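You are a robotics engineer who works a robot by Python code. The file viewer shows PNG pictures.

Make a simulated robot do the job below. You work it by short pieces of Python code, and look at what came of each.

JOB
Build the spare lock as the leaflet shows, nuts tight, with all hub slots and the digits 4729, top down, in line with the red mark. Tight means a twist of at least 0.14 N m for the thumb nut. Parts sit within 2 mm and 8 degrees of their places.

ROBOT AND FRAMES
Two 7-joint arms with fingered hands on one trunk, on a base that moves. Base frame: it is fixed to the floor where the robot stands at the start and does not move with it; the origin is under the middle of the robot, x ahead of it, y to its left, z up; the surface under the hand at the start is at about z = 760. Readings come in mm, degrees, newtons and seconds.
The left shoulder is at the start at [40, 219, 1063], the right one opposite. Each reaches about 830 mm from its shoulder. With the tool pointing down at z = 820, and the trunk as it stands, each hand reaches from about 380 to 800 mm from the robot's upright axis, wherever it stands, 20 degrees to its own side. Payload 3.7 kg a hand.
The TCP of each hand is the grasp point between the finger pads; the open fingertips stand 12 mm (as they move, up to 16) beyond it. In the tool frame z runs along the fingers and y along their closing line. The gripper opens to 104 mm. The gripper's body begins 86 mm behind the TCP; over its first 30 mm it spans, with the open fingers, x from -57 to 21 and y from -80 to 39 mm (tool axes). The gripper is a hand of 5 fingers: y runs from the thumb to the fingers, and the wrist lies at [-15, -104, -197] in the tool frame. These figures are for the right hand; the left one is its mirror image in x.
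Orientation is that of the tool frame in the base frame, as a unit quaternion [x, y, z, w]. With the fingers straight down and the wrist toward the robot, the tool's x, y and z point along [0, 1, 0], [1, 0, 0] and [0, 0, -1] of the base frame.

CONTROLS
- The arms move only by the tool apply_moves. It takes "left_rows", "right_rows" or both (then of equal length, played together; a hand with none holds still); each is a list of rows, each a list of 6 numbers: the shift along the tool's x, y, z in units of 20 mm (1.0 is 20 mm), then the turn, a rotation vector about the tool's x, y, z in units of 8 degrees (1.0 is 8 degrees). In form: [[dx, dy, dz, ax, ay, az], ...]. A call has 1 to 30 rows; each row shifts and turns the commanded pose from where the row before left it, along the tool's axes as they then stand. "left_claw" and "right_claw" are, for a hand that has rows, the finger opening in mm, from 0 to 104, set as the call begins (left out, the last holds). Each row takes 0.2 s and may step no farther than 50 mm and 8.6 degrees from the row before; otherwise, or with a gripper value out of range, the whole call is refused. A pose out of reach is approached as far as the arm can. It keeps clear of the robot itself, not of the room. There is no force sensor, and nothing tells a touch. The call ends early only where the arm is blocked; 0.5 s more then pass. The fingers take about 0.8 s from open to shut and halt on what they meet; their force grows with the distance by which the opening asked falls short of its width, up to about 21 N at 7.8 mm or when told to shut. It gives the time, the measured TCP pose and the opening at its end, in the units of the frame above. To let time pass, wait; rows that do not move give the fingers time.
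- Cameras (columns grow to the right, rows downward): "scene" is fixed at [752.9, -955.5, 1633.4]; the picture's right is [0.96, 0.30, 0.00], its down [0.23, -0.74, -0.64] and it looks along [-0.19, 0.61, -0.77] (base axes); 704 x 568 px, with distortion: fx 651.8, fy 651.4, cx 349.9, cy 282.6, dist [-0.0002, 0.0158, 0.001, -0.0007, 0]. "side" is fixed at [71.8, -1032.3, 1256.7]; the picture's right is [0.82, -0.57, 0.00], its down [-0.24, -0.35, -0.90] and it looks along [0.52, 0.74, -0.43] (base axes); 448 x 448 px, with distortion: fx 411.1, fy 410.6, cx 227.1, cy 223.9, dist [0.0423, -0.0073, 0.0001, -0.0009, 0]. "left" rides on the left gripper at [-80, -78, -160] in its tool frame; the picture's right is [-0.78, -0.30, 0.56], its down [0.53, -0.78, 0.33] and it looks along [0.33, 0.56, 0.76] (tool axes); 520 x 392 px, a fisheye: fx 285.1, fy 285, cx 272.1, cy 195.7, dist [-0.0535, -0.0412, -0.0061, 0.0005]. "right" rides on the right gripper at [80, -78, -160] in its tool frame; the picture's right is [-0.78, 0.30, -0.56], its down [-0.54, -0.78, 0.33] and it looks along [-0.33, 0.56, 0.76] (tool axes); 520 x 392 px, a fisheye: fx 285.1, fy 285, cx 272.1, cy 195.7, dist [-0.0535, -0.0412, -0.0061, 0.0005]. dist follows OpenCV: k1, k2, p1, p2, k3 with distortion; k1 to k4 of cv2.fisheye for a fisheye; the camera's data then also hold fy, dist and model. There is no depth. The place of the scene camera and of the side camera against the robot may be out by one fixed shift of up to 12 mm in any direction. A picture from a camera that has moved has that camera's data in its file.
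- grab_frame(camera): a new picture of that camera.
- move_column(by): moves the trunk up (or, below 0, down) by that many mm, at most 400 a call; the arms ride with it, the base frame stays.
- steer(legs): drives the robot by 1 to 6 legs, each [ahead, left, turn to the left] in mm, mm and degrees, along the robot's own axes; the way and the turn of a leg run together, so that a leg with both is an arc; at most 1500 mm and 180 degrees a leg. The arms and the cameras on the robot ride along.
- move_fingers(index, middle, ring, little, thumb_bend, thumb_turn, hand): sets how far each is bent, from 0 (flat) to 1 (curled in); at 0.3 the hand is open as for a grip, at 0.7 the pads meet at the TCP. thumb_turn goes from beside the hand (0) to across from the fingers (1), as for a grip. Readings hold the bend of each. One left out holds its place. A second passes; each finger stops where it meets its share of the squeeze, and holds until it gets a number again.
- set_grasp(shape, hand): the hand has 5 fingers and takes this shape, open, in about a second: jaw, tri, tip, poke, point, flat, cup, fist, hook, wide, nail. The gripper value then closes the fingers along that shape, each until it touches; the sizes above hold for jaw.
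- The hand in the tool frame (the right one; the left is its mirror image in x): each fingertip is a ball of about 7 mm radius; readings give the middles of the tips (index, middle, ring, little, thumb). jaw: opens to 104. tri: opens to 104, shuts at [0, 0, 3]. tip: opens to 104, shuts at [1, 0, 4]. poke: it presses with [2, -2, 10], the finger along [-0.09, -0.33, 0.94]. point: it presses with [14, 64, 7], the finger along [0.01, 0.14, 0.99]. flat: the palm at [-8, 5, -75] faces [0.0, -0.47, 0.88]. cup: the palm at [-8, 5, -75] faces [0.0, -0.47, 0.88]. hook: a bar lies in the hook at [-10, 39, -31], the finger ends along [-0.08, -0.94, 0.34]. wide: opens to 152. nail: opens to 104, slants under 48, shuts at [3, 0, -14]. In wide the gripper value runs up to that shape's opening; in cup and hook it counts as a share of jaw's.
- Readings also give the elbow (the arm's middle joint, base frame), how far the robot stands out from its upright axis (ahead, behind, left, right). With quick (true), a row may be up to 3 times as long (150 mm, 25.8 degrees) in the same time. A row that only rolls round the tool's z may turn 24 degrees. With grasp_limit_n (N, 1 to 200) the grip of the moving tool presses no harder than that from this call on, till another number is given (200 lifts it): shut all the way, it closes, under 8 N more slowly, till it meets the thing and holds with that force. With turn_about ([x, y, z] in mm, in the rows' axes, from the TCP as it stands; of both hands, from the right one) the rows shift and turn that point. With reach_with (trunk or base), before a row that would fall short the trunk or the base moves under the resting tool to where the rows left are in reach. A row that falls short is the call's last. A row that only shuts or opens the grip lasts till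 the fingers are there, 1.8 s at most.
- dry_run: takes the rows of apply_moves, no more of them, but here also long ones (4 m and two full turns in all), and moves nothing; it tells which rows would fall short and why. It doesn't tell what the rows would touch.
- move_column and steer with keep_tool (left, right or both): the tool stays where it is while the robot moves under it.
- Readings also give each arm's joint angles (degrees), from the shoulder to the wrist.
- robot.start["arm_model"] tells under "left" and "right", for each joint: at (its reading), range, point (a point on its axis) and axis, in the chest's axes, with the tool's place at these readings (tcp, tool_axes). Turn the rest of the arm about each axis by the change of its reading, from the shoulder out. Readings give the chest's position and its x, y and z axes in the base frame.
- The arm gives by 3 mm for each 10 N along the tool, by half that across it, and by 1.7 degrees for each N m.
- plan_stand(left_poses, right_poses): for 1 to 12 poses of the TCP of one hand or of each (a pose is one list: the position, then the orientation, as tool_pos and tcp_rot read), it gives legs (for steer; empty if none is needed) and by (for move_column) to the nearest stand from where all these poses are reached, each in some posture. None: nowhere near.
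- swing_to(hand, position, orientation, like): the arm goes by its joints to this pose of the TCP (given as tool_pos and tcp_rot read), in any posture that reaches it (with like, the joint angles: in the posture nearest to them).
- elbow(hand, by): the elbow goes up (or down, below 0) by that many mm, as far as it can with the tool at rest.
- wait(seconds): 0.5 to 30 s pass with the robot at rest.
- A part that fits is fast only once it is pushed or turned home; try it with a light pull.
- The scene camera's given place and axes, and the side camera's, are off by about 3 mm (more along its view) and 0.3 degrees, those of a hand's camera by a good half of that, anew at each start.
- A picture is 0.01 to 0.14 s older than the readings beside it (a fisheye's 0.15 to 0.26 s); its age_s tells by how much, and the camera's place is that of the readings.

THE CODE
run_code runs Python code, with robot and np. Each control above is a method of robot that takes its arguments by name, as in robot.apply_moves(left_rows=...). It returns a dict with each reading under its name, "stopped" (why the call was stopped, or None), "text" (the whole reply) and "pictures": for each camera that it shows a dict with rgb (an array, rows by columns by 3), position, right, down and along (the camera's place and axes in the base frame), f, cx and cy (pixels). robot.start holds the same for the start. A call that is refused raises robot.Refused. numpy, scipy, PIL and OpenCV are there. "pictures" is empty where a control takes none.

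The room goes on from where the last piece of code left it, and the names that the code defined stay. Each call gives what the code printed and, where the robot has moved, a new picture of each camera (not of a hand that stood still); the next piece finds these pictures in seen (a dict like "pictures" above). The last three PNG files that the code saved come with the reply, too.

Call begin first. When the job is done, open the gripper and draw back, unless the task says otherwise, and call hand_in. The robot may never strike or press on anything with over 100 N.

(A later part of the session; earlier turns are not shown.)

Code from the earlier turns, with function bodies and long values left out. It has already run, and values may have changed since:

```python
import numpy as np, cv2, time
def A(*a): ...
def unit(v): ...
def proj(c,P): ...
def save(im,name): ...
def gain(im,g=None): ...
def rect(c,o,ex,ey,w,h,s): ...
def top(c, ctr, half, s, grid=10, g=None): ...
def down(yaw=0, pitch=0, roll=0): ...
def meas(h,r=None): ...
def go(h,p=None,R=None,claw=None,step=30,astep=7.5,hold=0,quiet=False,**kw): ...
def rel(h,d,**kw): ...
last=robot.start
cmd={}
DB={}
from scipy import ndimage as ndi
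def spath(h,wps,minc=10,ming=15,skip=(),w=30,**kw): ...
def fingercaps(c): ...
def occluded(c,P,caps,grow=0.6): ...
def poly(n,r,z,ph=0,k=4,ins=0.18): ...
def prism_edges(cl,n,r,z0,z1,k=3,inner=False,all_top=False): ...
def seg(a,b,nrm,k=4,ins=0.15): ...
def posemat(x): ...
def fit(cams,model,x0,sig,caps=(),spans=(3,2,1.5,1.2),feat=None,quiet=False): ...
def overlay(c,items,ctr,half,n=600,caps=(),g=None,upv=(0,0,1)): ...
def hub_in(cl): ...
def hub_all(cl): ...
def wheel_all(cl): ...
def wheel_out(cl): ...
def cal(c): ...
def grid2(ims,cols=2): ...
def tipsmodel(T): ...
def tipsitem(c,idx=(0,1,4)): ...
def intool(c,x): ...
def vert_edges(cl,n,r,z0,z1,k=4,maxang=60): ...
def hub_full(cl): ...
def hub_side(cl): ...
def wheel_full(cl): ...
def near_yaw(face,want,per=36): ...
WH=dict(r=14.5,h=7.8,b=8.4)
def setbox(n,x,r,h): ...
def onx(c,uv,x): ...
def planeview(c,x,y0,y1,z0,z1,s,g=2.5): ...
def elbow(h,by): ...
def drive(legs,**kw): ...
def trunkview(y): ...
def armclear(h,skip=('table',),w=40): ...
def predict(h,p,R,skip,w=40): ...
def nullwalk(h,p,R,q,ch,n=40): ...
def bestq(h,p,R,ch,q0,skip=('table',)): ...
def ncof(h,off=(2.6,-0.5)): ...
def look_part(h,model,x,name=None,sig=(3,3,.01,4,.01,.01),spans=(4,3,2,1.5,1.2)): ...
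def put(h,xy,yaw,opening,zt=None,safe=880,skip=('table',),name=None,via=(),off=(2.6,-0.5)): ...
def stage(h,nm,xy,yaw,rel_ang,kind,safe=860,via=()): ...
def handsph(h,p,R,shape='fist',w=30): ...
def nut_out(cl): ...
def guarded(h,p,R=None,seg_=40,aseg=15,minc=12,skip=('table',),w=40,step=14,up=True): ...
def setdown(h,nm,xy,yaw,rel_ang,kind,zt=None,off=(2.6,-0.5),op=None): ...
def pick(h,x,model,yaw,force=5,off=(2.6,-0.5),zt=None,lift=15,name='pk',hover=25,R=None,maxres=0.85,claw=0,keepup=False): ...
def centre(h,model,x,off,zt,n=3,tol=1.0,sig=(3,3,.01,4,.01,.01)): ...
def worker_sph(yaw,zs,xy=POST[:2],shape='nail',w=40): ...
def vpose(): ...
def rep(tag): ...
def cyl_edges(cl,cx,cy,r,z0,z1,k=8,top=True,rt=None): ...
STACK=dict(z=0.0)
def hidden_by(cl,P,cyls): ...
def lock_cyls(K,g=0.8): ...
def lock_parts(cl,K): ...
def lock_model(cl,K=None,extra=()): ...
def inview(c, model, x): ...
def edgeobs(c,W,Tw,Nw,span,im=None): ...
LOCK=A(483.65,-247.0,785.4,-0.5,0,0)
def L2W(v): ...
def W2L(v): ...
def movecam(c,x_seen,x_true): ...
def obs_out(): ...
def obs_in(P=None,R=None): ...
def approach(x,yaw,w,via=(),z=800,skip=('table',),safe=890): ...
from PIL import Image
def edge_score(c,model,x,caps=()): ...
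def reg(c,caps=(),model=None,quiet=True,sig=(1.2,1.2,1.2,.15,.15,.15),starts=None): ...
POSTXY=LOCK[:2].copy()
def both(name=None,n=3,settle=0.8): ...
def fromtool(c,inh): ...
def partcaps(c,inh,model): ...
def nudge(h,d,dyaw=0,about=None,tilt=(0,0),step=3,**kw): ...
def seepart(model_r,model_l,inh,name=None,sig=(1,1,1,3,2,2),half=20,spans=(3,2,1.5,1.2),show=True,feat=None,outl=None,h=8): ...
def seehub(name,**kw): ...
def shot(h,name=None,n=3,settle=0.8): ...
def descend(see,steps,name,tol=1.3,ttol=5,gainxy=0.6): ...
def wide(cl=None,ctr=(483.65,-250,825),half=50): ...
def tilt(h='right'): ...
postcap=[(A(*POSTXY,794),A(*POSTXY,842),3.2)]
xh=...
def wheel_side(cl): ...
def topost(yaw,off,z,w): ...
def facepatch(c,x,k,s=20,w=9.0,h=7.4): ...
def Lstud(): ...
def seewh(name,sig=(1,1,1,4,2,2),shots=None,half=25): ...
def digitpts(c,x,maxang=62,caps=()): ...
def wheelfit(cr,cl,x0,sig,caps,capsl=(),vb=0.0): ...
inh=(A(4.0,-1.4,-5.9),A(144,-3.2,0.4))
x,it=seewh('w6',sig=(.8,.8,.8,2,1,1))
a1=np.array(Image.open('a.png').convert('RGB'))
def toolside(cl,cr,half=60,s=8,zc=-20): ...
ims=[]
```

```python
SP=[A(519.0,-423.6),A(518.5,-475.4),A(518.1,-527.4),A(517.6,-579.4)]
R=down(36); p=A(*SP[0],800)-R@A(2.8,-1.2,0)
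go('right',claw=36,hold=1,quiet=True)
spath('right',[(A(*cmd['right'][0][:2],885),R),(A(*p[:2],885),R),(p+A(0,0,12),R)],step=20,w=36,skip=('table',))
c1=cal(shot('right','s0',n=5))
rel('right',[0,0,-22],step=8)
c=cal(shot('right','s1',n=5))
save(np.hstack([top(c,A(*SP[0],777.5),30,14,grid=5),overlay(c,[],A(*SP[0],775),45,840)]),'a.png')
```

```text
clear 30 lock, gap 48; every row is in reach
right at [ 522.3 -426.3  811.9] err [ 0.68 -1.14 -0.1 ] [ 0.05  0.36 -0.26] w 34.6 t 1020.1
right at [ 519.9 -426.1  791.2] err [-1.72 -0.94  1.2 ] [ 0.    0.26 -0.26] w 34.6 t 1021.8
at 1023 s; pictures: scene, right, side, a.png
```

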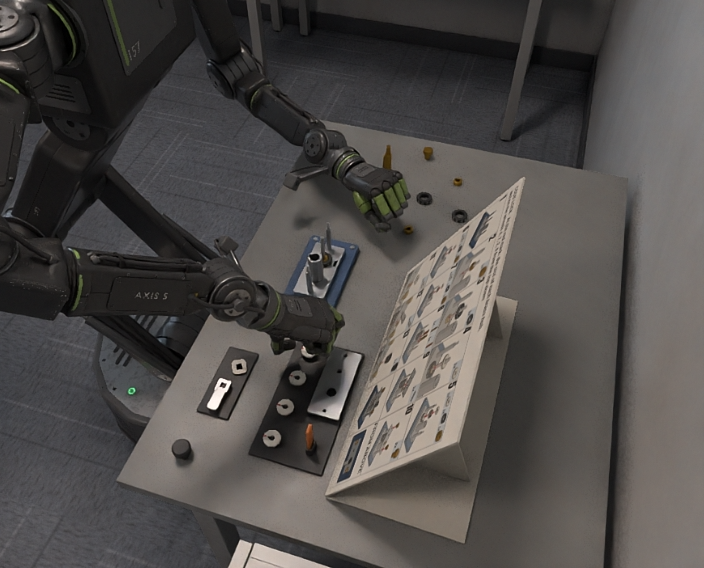

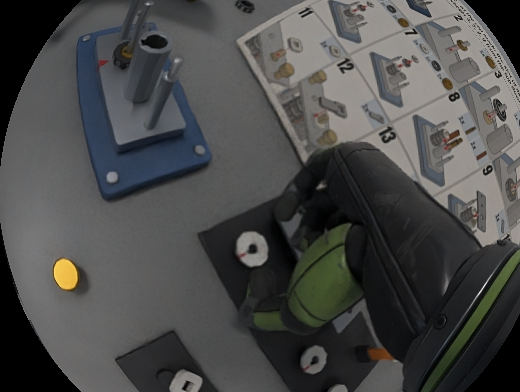

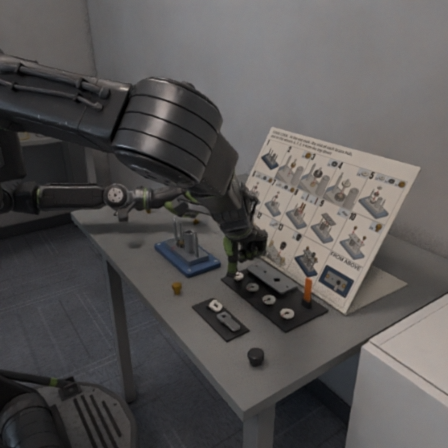

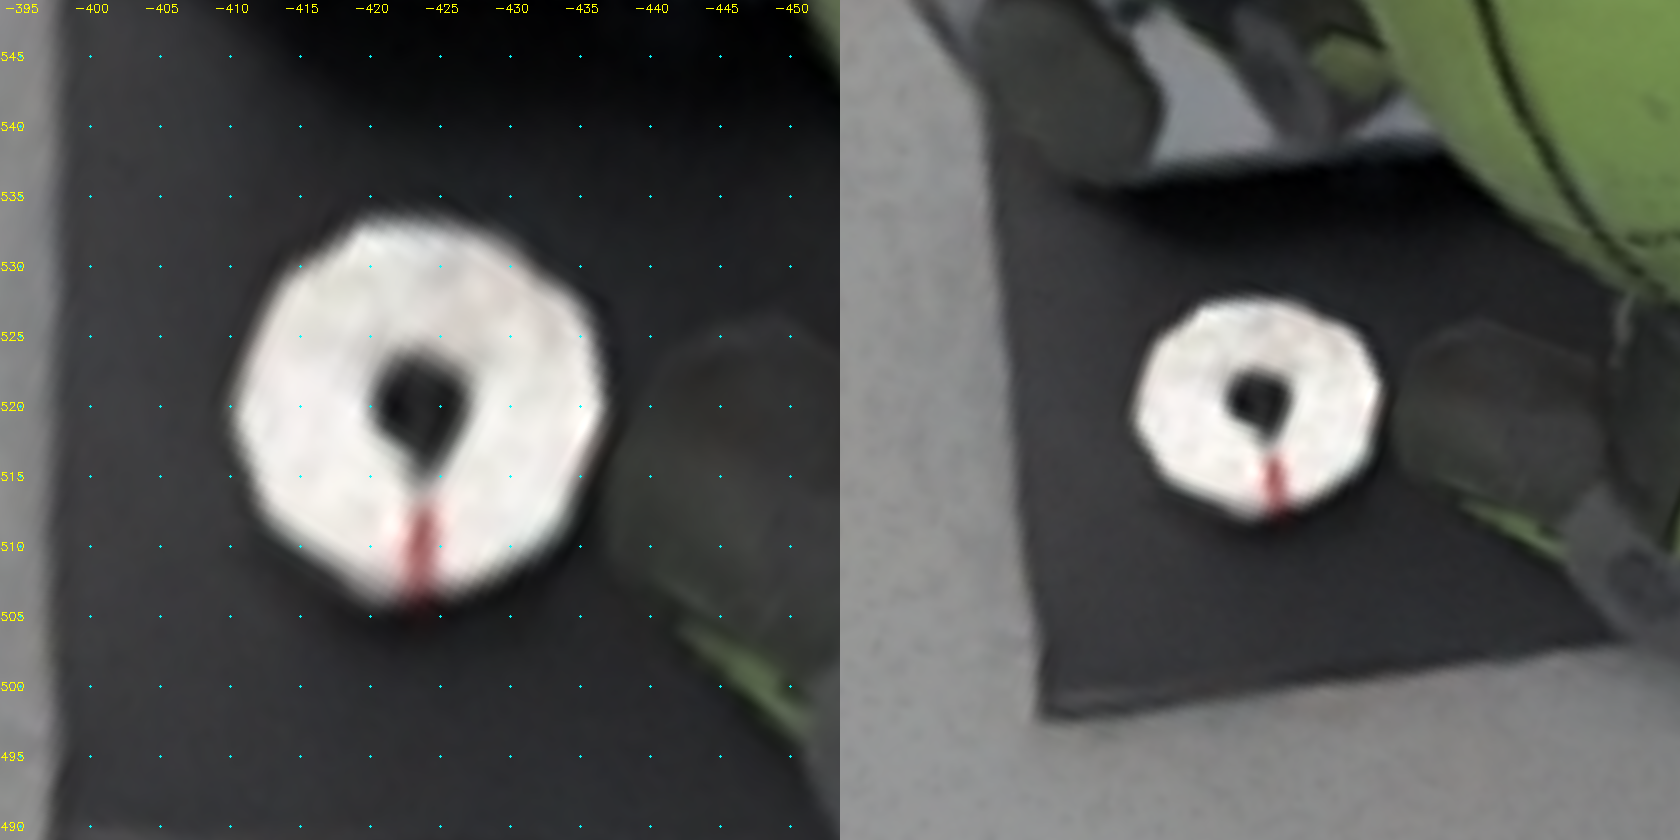

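```python
SPC={'r':12.6,'h':3.8,'b':3.9,'sw':1.5,'sr':6.5}
def spacer_out(cl): return prism_edges(cl,10,SPC['r'],0,SPC['h'],k=4)
def spacer_top(cl):
    P,N,T=poly(10,SPC['r'],SPC['h'],k=4); return [(P,T,N)]
def spacer_mark(cl): return [seg([7.5,0.9,SPC['h']],[SPC['r'],0.9,SPC['h']],[0,1,0],4),seg([7.5,-0.9,SPC['h']],[SPC['r'],-0.9,SPC['h']],[0,-1,0],4)]
def spacer_all(cl): return spacer_out(cl)
cl=reg(cal(shot('left','s1l',n=6)),quiet=False)
ims=[]
for k in range(4):
    ims.append(overlay(cl,[(spacer_out,A(*SP[k],773.7,180,0,0))],A(*SP[k],775),22,450))
save(np.vstack([np.hstack(ims),np.hstack([overlay(cl,[],A(*SP[0],785),70,900),overlay(c,[(spacer_out,A(520.2,-423.5,773.7,180,0,0))],A(*SP[0],775),20,900)])]),'a.png')
```

```text
reg left [-1.19  1.34 -1.28  0.18  0.04 -0.09] res 0.55 score 0.693
at 1023 s; pictures: scene, side, a.png
```

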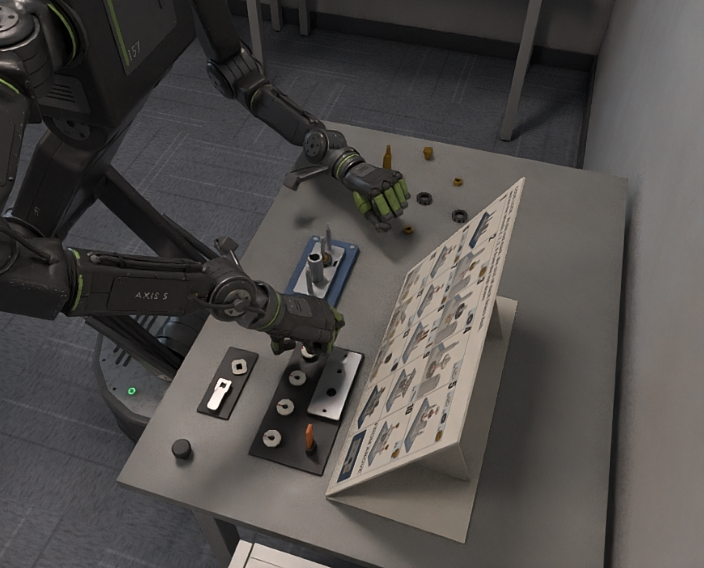

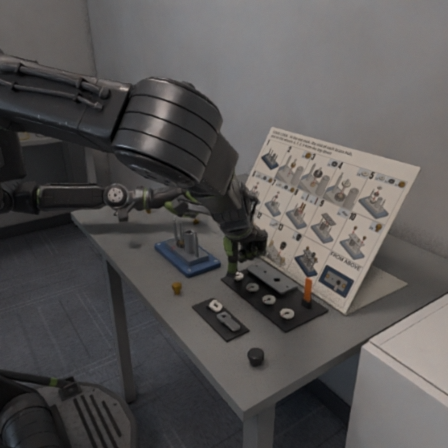

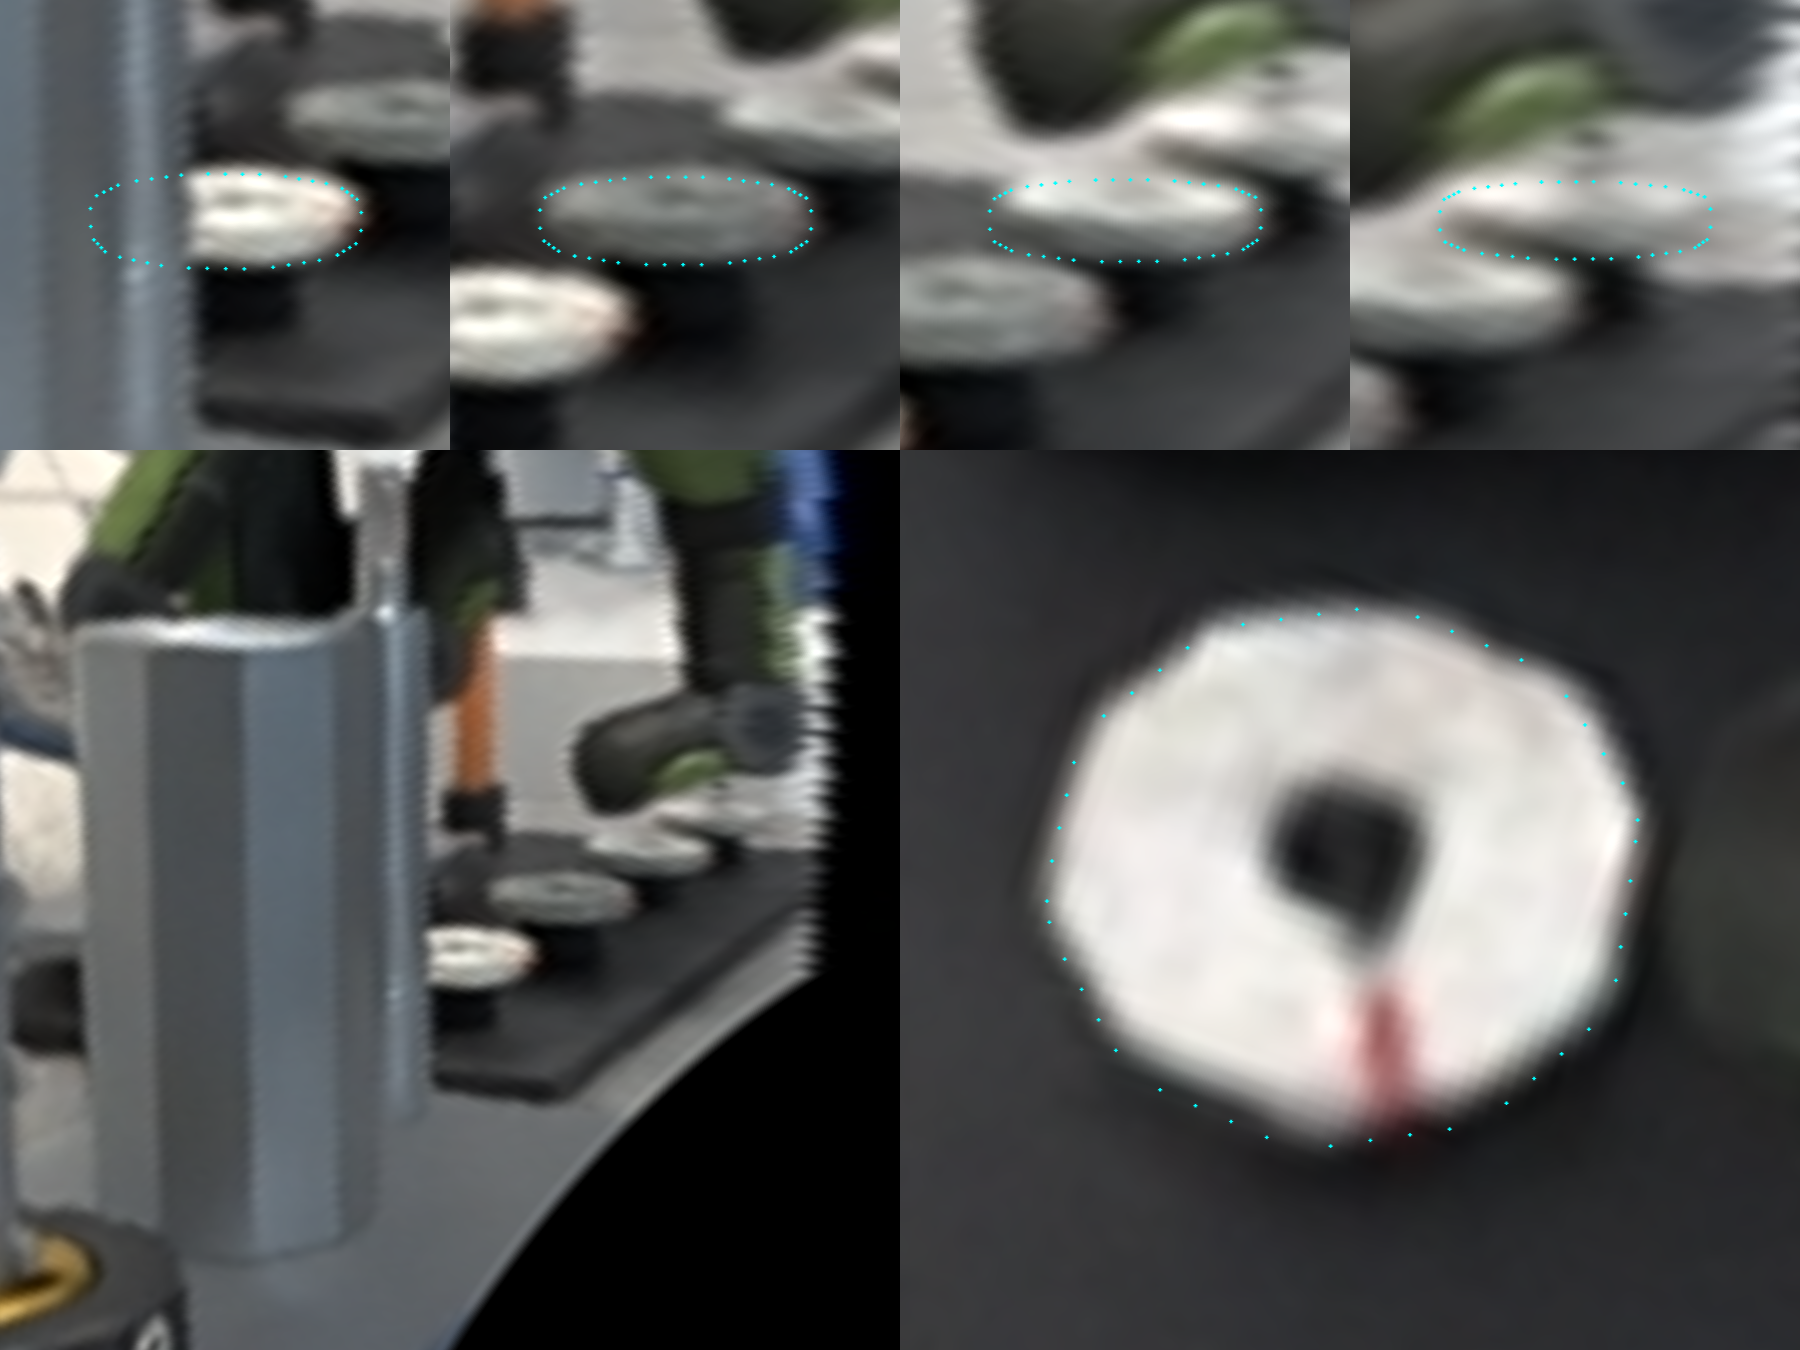

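```python
x=A(520.2,-423.5,774,180,0,0)
x=pick('right',x,spacer_out,36.0,name='sA',zt=767.0,off=(2.8,-1.0),hover=20,lift=18)
```

```text
fit [ 520.04 -424.96  774.    177.19    0.      0.  ] sd [0.13 0.11 0.01 1.91 0.01 0.01] res 0.65 n [37]
fit [ 519.56 -424.25  774.    180.19    0.      0.  ] sd [0.12 0.1  0.01 2.03 0.01 0.01] res 0.62 n [37]
fit [ 519.76 -424.67  774.    177.13    0.      0.  ] sd [0.13 0.09 0.01 1.69 0.01 0.01] res 0.64 n [40]
fit [ 520.27 -424.96  774.    176.63    0.      0.  ] sd [0.12 0.09 0.01 1.27 0.01 0.01] res 0.79 n [43]
last miss (tool) [0.55 0.2  0.  ] yaw 36.0 part 176.6254678411817
right at [ 522.4 -426.2  767.4] err [-1.58 -0.72  1.01] [-0.1   0.31 -0.26] w 19.2 t 1031.8
width 19.2 [  3.2  16.4 -12.9   3.1 -18.7 -14.4]
at 1035 s; pictures: scene, right, side, a.png
```

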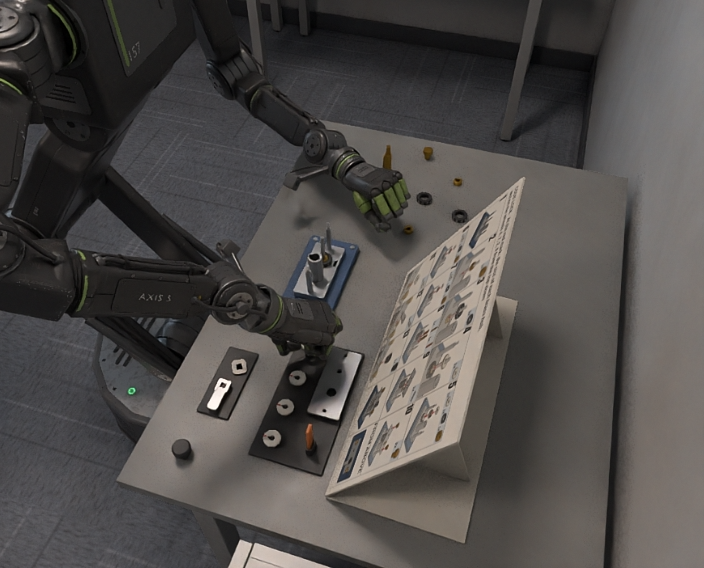

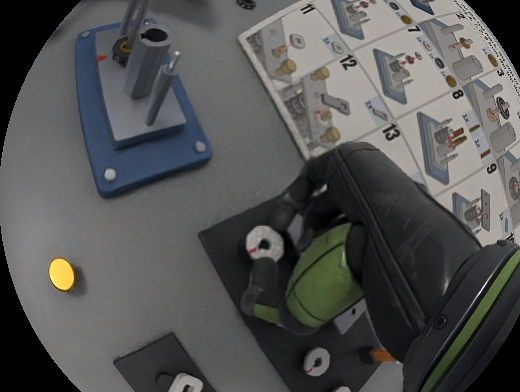

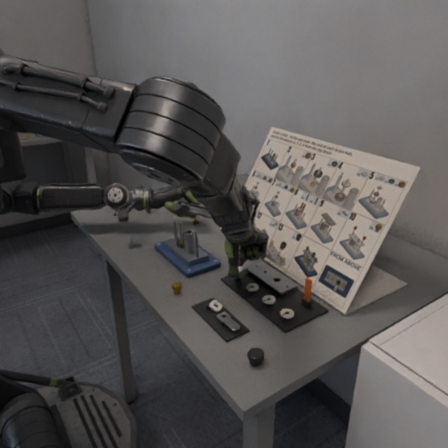

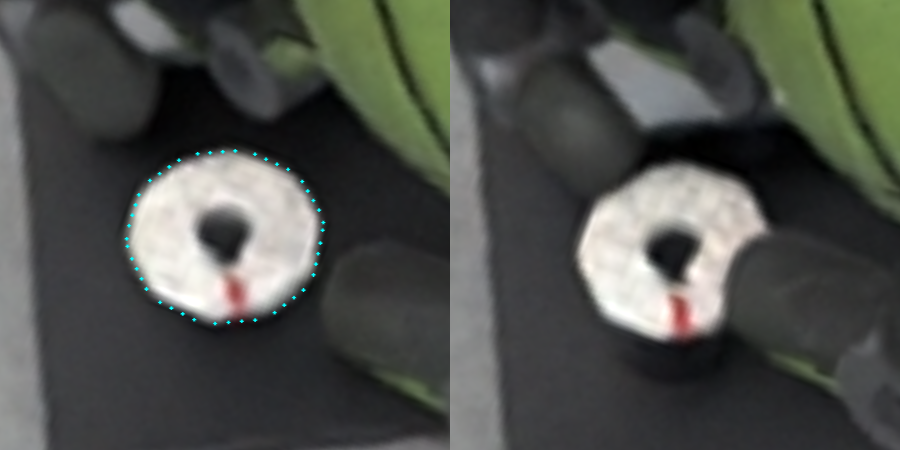

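```python
def spacer_r(cl):
    h=SPC['h']; P,N,T=poly(16,SPC['b'],h,k=1); m=(P[:,0]<2.5)&(N@cl<0.3*np.linalg.norm(cl[:2])+99)&((N[:,:2]@unit(cl[:2]))>-0.2)
    return prism_edges(cl,10,SPC['r'],0,h,k=4)+[(P[m],T[m],-N[m])]
def spacer_side(cl): return spacer_out(cl)+vert_edges(cl,10,SPC['r'],0,SPC['h'],k=3)
def redmark(c,x,z=None):
    # azimuth of the red line on the top face, from a top-down rectification
    p,R=posemat(x); o=p+R[:,2]*SPC['h']; s=15
    im=rect(c,o-R[:,0]*15-R[:,1]*15,R[:,0],R[:,1],30,30,s).astype(np.float32)
    red=(im[...,0]-0.5*(im[...,1]+im[...,2]))/(im.mean(-1)+20); yy,xx=np.mgrid[:im.shape[0],:im.shape[1]]; X=(xx+.5)/s-15; Y=(yy+.5)/s-15
    m=(np.hypot(X,Y)<12)&(np.hypot(X,Y)>7)&(X>0); w=(red-np.median(red[m])-0.08).clip(0)*m
    if w.sum()<1: return None
    return np.degrees(np.arctan2((w*Y).sum(),(w*X).sum()))
def seesp(name,sig=(.8,.8,.8,2,1,1),shots=None,half=22,spans=(3,2,1.5,1.2)):
    cr,cl=shots or both(name)
    cr=reg(cr,caps=fingercaps(cr)+partcaps(cr,inh,spacer_r)); rx=reg.x-LOCK; caps=fingercaps(cr)
    cl=reg(cl,caps=caps+partcaps(cr,inh,spacer_r)); lx=reg.x-LOCK
    x0=fromtool(cr,inh); cr=dict(cr); cr['caps']=[(A(*POSTXY,x0[2]+5),A(*POSTXY,841),3.2)] if x0[2]<838 else []; cl=dict(cl); cl['caps']=Lstud()+cr['caps']
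    x=fit([cr,cl],lambda c_:(spacer_r if c_[2]>100 else spacer_side)(c_),x0,sig,caps=caps,spans=spans,quiet=True); it=intool(cr,x); rm=redmark(cr,x)
    print('regR',rx[:3],'regL',lx[:3],'meas',meas('right')[0],'cmd',cmd['right'][0],'w',last['right_width']); print('part rel post',x[:3]-A(*POSTXY,0),'az %.1f red %s tilt'%(x[3],None if rm is None else round(x[3]+rm,1)),x[4:],'res %.2f'%fit.res,'| in tool',it[0],it[1])
    save(np.hstack([overlay(cl,[(spacer_side,x),(lock_model,LOCK,(255,255,0))],x[:3],half,600,caps),overlay(cr,[(spacer_r,x),(lock_model,LOCK,(255,255,0))],x[:3],half,600,caps),overlay(cl,[],x[:3],half,600)]),'a.png')
    seepart.c=(cr,cl); return x,it
topost(36,(3.2,-1.4,-6.3),852,20)
inh=(A(3.2,-1.4,-6.3),A(143.5,0,0))
x,it=seesp('s2',sig=(1.5,1.5,1.5,3,4,4),spans=(4,3,2,1.5,1.2))
```

```text
clear 26 tray, gap 62; every row is in reach
right at [ 485.  -247.1  886.6] err [-1.66  1.67  1.6 ] [-0.1   0.31 -0.26] w 19.6 t 1038.7
regR [-0.5  -0.04  1.02] regL [-1.34  1.54 -1.38] meas [ 486.2 -248.5  846.4] cmd [ 487.17 -248.46  845.64] w 18.7
part rel post [ -0.97  -0.77 851.53] az 181.3 red 174.5 tilt [0.88 3.19] res 0.51 | in tool [ 3.62 -2.83 -5.37] [145.31   1.82   2.46]
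at 1043 s; pictures: scene, right, side, a.png
```

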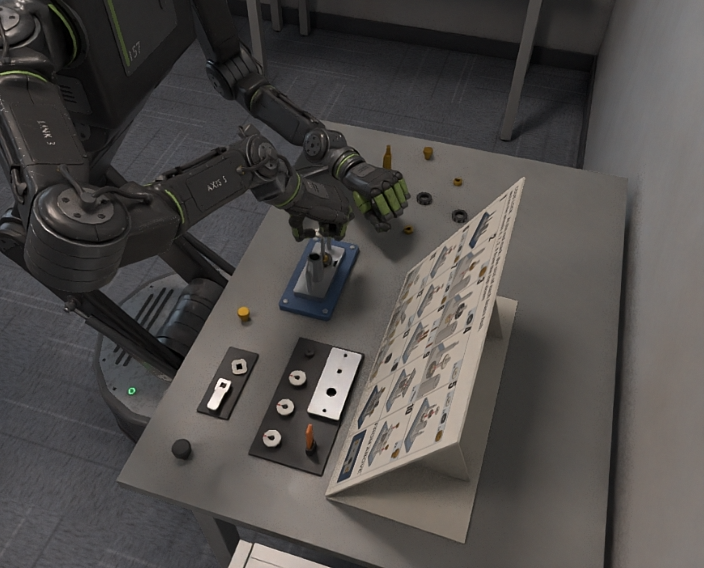

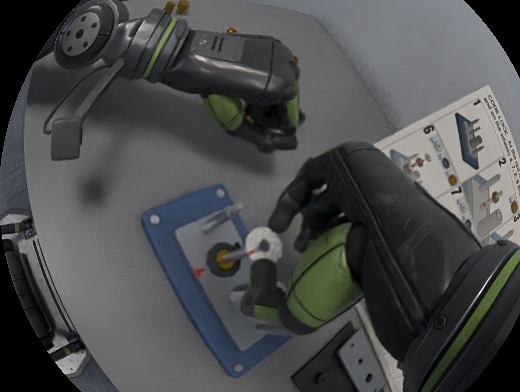

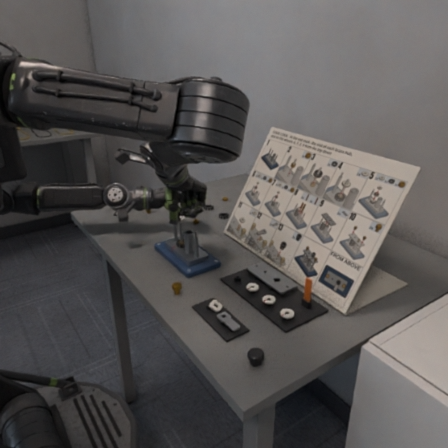

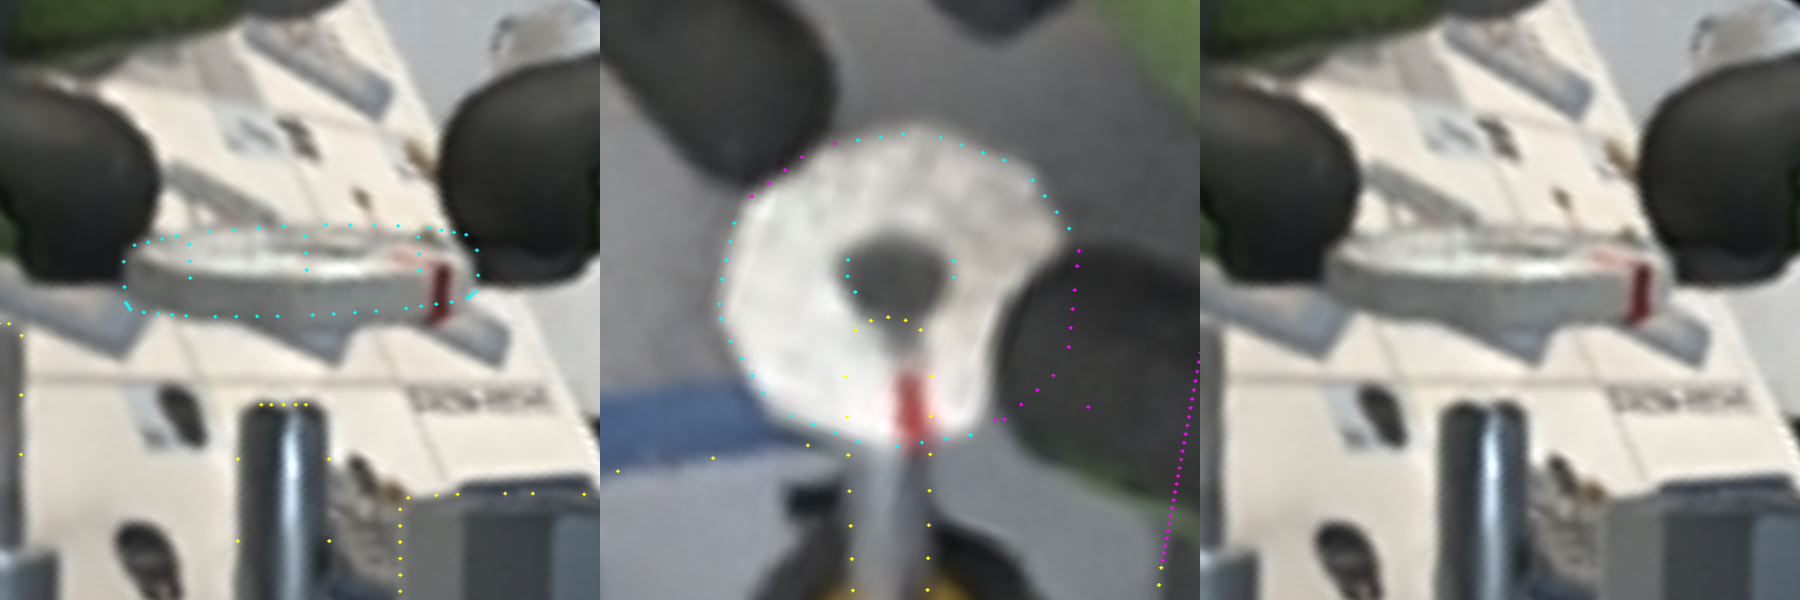

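```python
def spacer_side(cl): return prism_edges(cl,10,SPC['r'],0,SPC['h'],k=4,all_top=True)
for t in (-9,9):
    inh=(A(3.4,-2.4,-5.6),A(143.5,1.5,t)); x0=fromtool(seepart.c[0],inh); print(x0)
    if x0[4]<0: break
x,it=seesp('s2',sig=(1.5,1.5,1.5,3,3,3),shots=(cal(DB['s2r']),cal(DB['s2l'])))
```

```text
[ 483.16 -247.69  851.77  179.34   -8.21   -3.78]
regR [-0.51 -0.03  1.04] regL [-1.34  1.54 -1.38] meas [ 486.2 -248.5  846.4] cmd [ 487.17 -248.46  845.64] w 18.7
part rel post [ -0.22  -1.02 851.65] az 180.2 red 176.8 tilt [-9.74 -8.3 ] res 0.60 | in tool [ 2.99 -2.37 -5.51] [144.12  -1.24 -12.89]
at 1043 s; pictures: a.png
```

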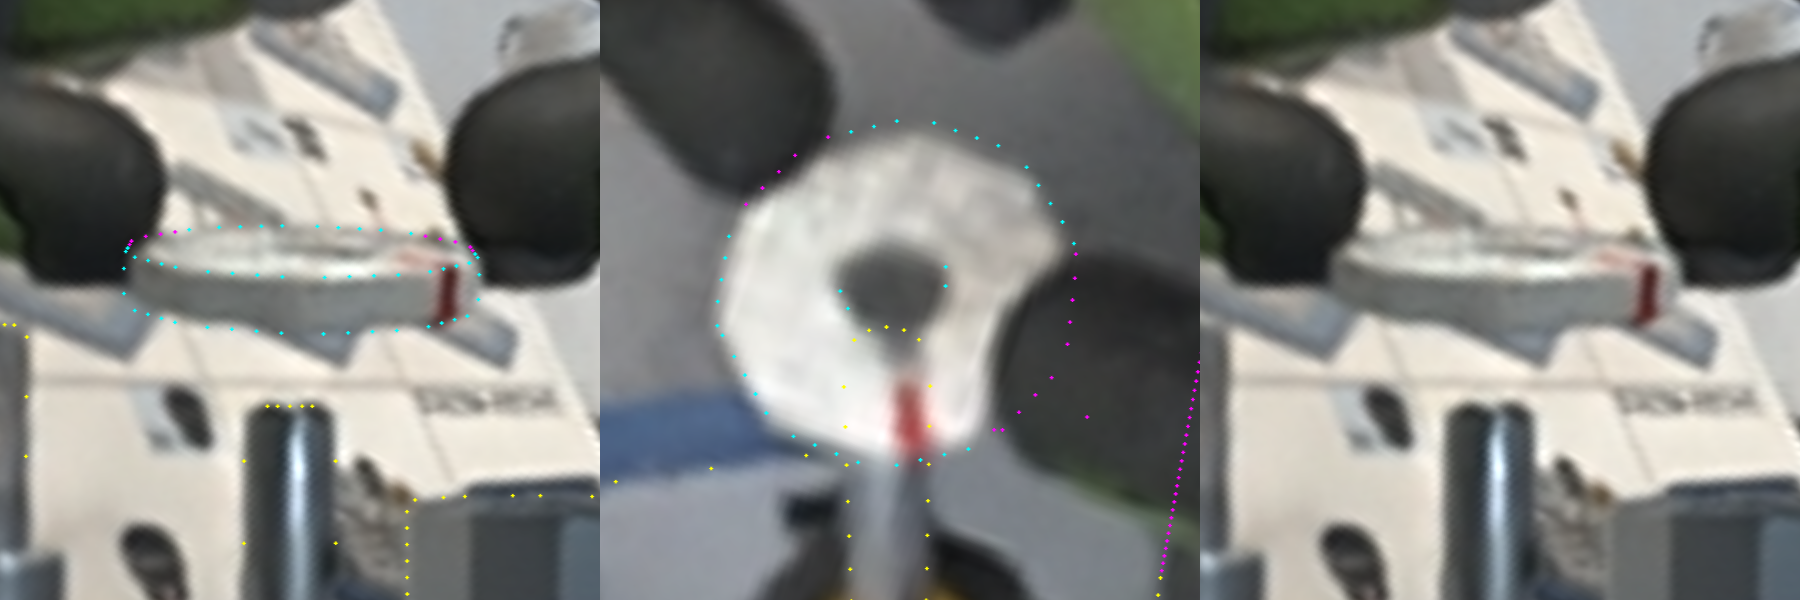

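```python
SPC.update(r=12.45,h=3.6)
inh=(A(3.0,-2.4,-5.6),A(144,-1.2,-11))
nudge('right',[-0.1,-37,1],step=10)
nudge('right',[0,0,-13.5],step=4)
cr,cl=both('s3'); cl=reg(cl); a1=overlay(cl,[],A(483.3,-285,838),22,600)
nudge('right',[0,0,-4.3],step=1.2)
cr,cl=both('s4'); cl=reg(cl); a2=overlay(cl,[],A(483.3,-285,838),22,600); print(meas('right')[0],cmd['right'][0],last['right_width'])
save(np.hstack([a1,a2,overlay(cr,[],A(483.3,-285,838),22,600)]),'a.png')
```

```text
[ 486.2 -286.6  829.3] [ 487.07 -285.46  828.84] 19.0
at 1049 s; pictures: scene, right, side, a.png
```

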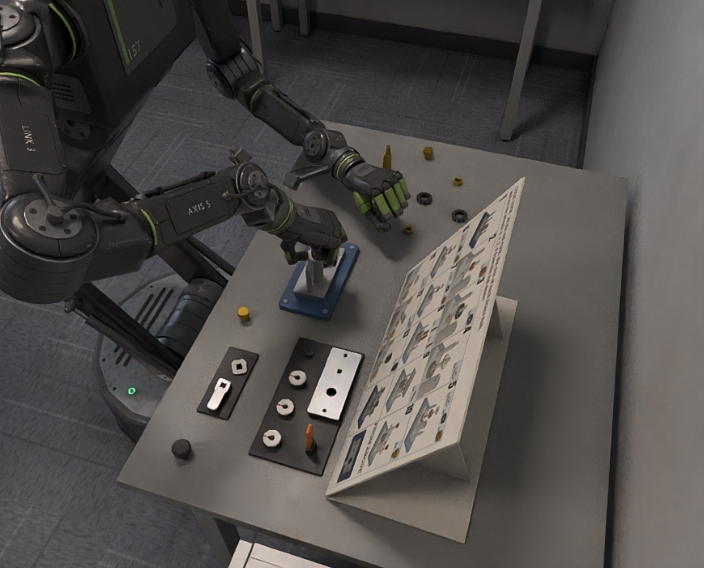

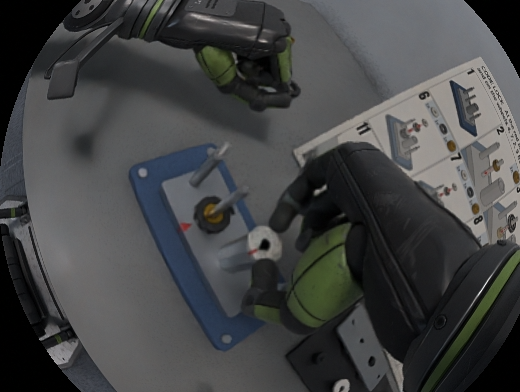

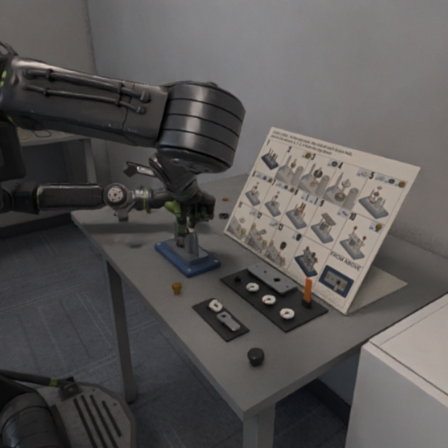

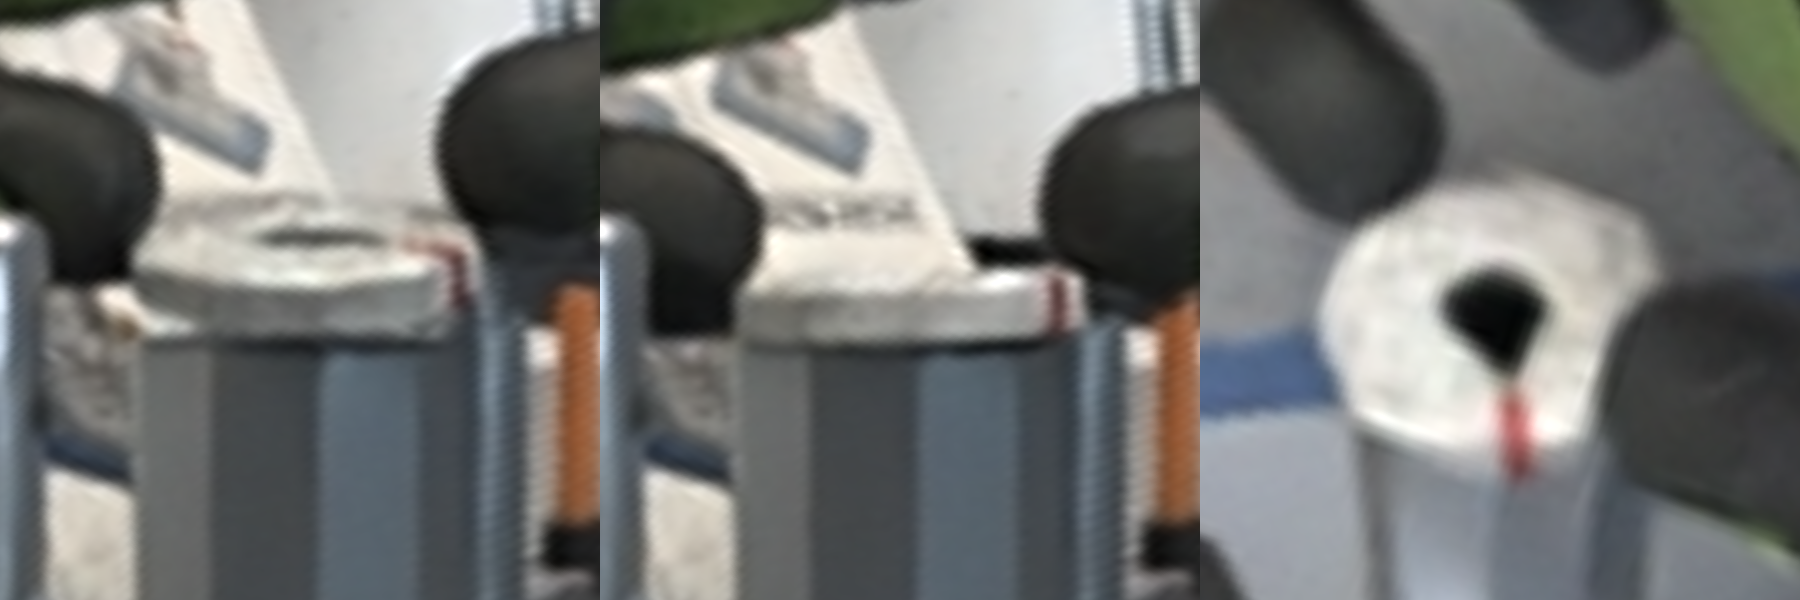

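```python
nudge('right',[0,0,17],step=4)
nudge('right',[0.2,38,0],step=10)
inh=(A(3.0,-2.4,-5.8),A(144,0,-2))
x,it=seesp('s5',sig=(1.5,1.5,1.5,3,3,3))
```

```text
regR [ 0.16 -0.47  1.23] regL [-1.15  1.35 -1.25] meas [ 486.3 -248.7  846.5] cmd [ 487.27 -247.46  845.84] w 19.0
part rel post [ -1.65   0.35 851.27] az 179.6 red 176.8 tilt [-1.68  1.57] res 0.52 | in tool [ 3.67 -2.37 -5.62] [143.75   1.92  -0.56]
at 1053 s; pictures: scene, right, side, a.png
```

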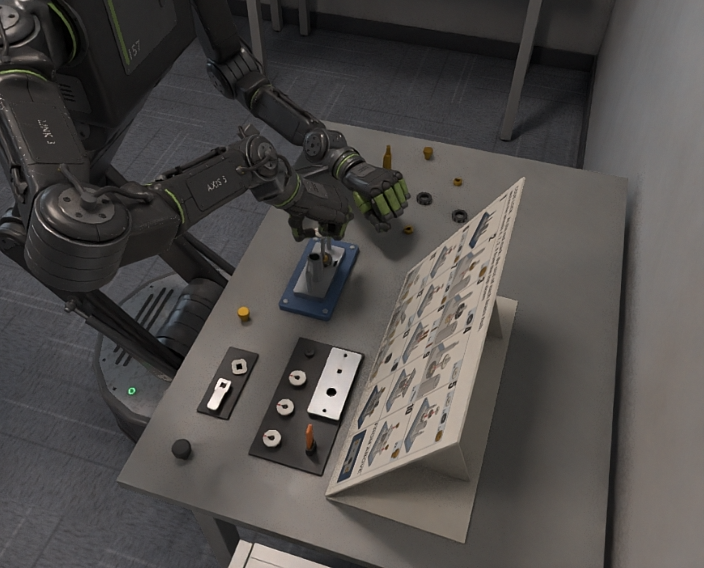

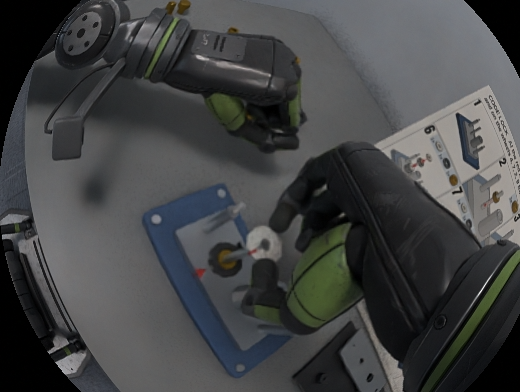

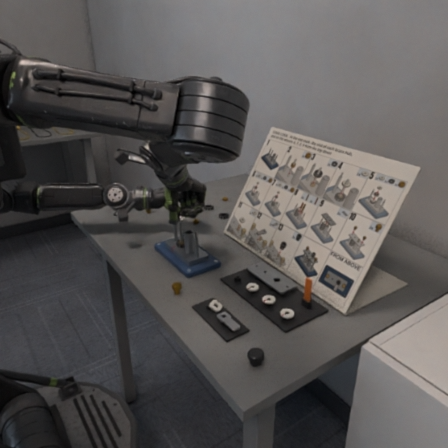

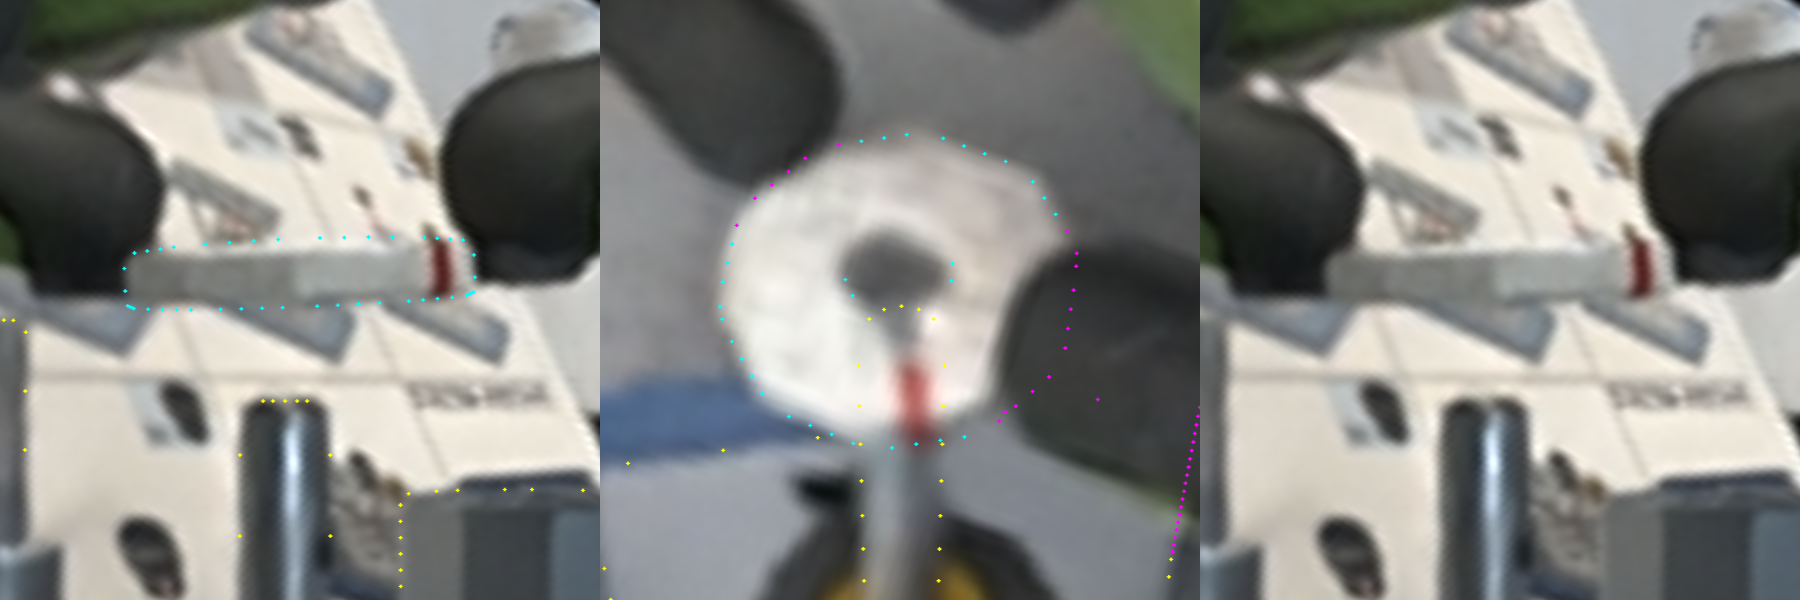

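```python
SPC.update(r=12.45,h=3.1)
inh=(A(3.5,-2.4,-5.8),A(143,1.5,-0.5))
nudge('right',[1.5,-0.3,-5.6],1.3,about=inh[0])
x,it=seesp('s6')
```

```text
regR [ 0.18 -0.73 -0.47] regL [-1.38  1.69 -1.11] meas [ 488.3 -248.5  840.2] cmd [ 488.8  -247.67  840.24] w 19.0
part rel post [  0.28   0.73 845.74] az 180.4 red 177.7 tilt [-0.6   2.24] res 0.57 | in tool [ 3.23 -1.95 -5.06] [143.2    1.71   0.74]
at 1055 s; pictures: scene, right, side, a.png
```

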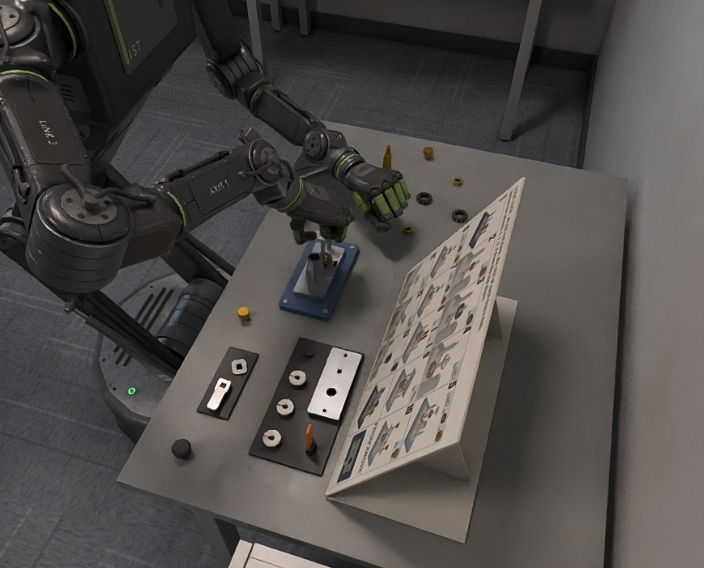

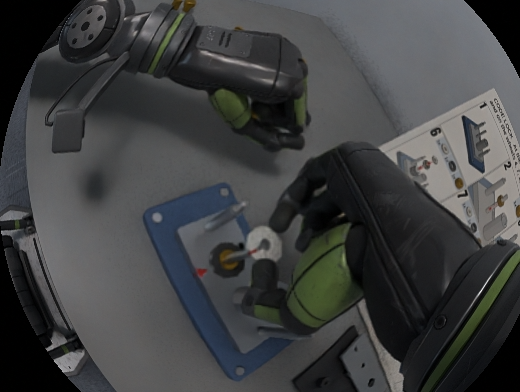

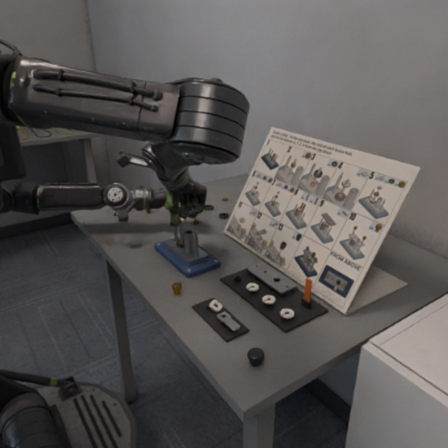

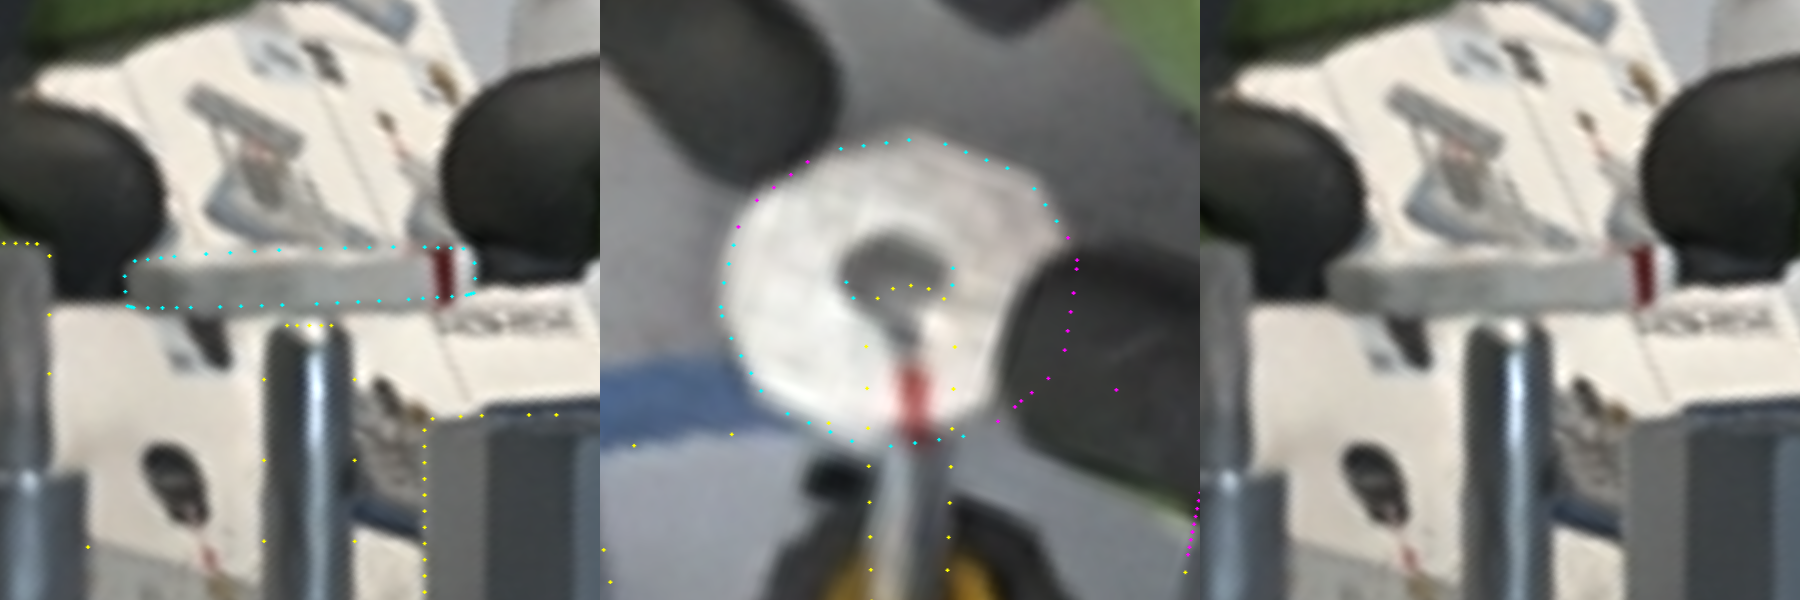

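```python
inh=(A(3.3,-2.1,-5.3),A(143,1.5,-2))
nudge('right',[-0.2,-0.9,-1.2],0.5,about=inh[0],step=2)
nudge('right',[0,0,-4],step=1.4)
x,it=seesp('s7',sig=(.8,.8,.8,2,3,3))
```

```text
regR [ 0.64 -0.47 -0.36] regL [-1.32  1.56 -1.17] meas [ 487.8 -248.1  836.7] cmd [ 488.61 -248.54  835.04] w 19.7
part rel post [  0.24  -0.33 842.35] az 181.8 red 180.1 tilt [-2.5  -1.44] res 0.66 | in tool [ 2.93 -1.81 -4.76] [144.1   -0.06  -3.28]
at 1057 s; pictures: scene, right, side, a.png
```

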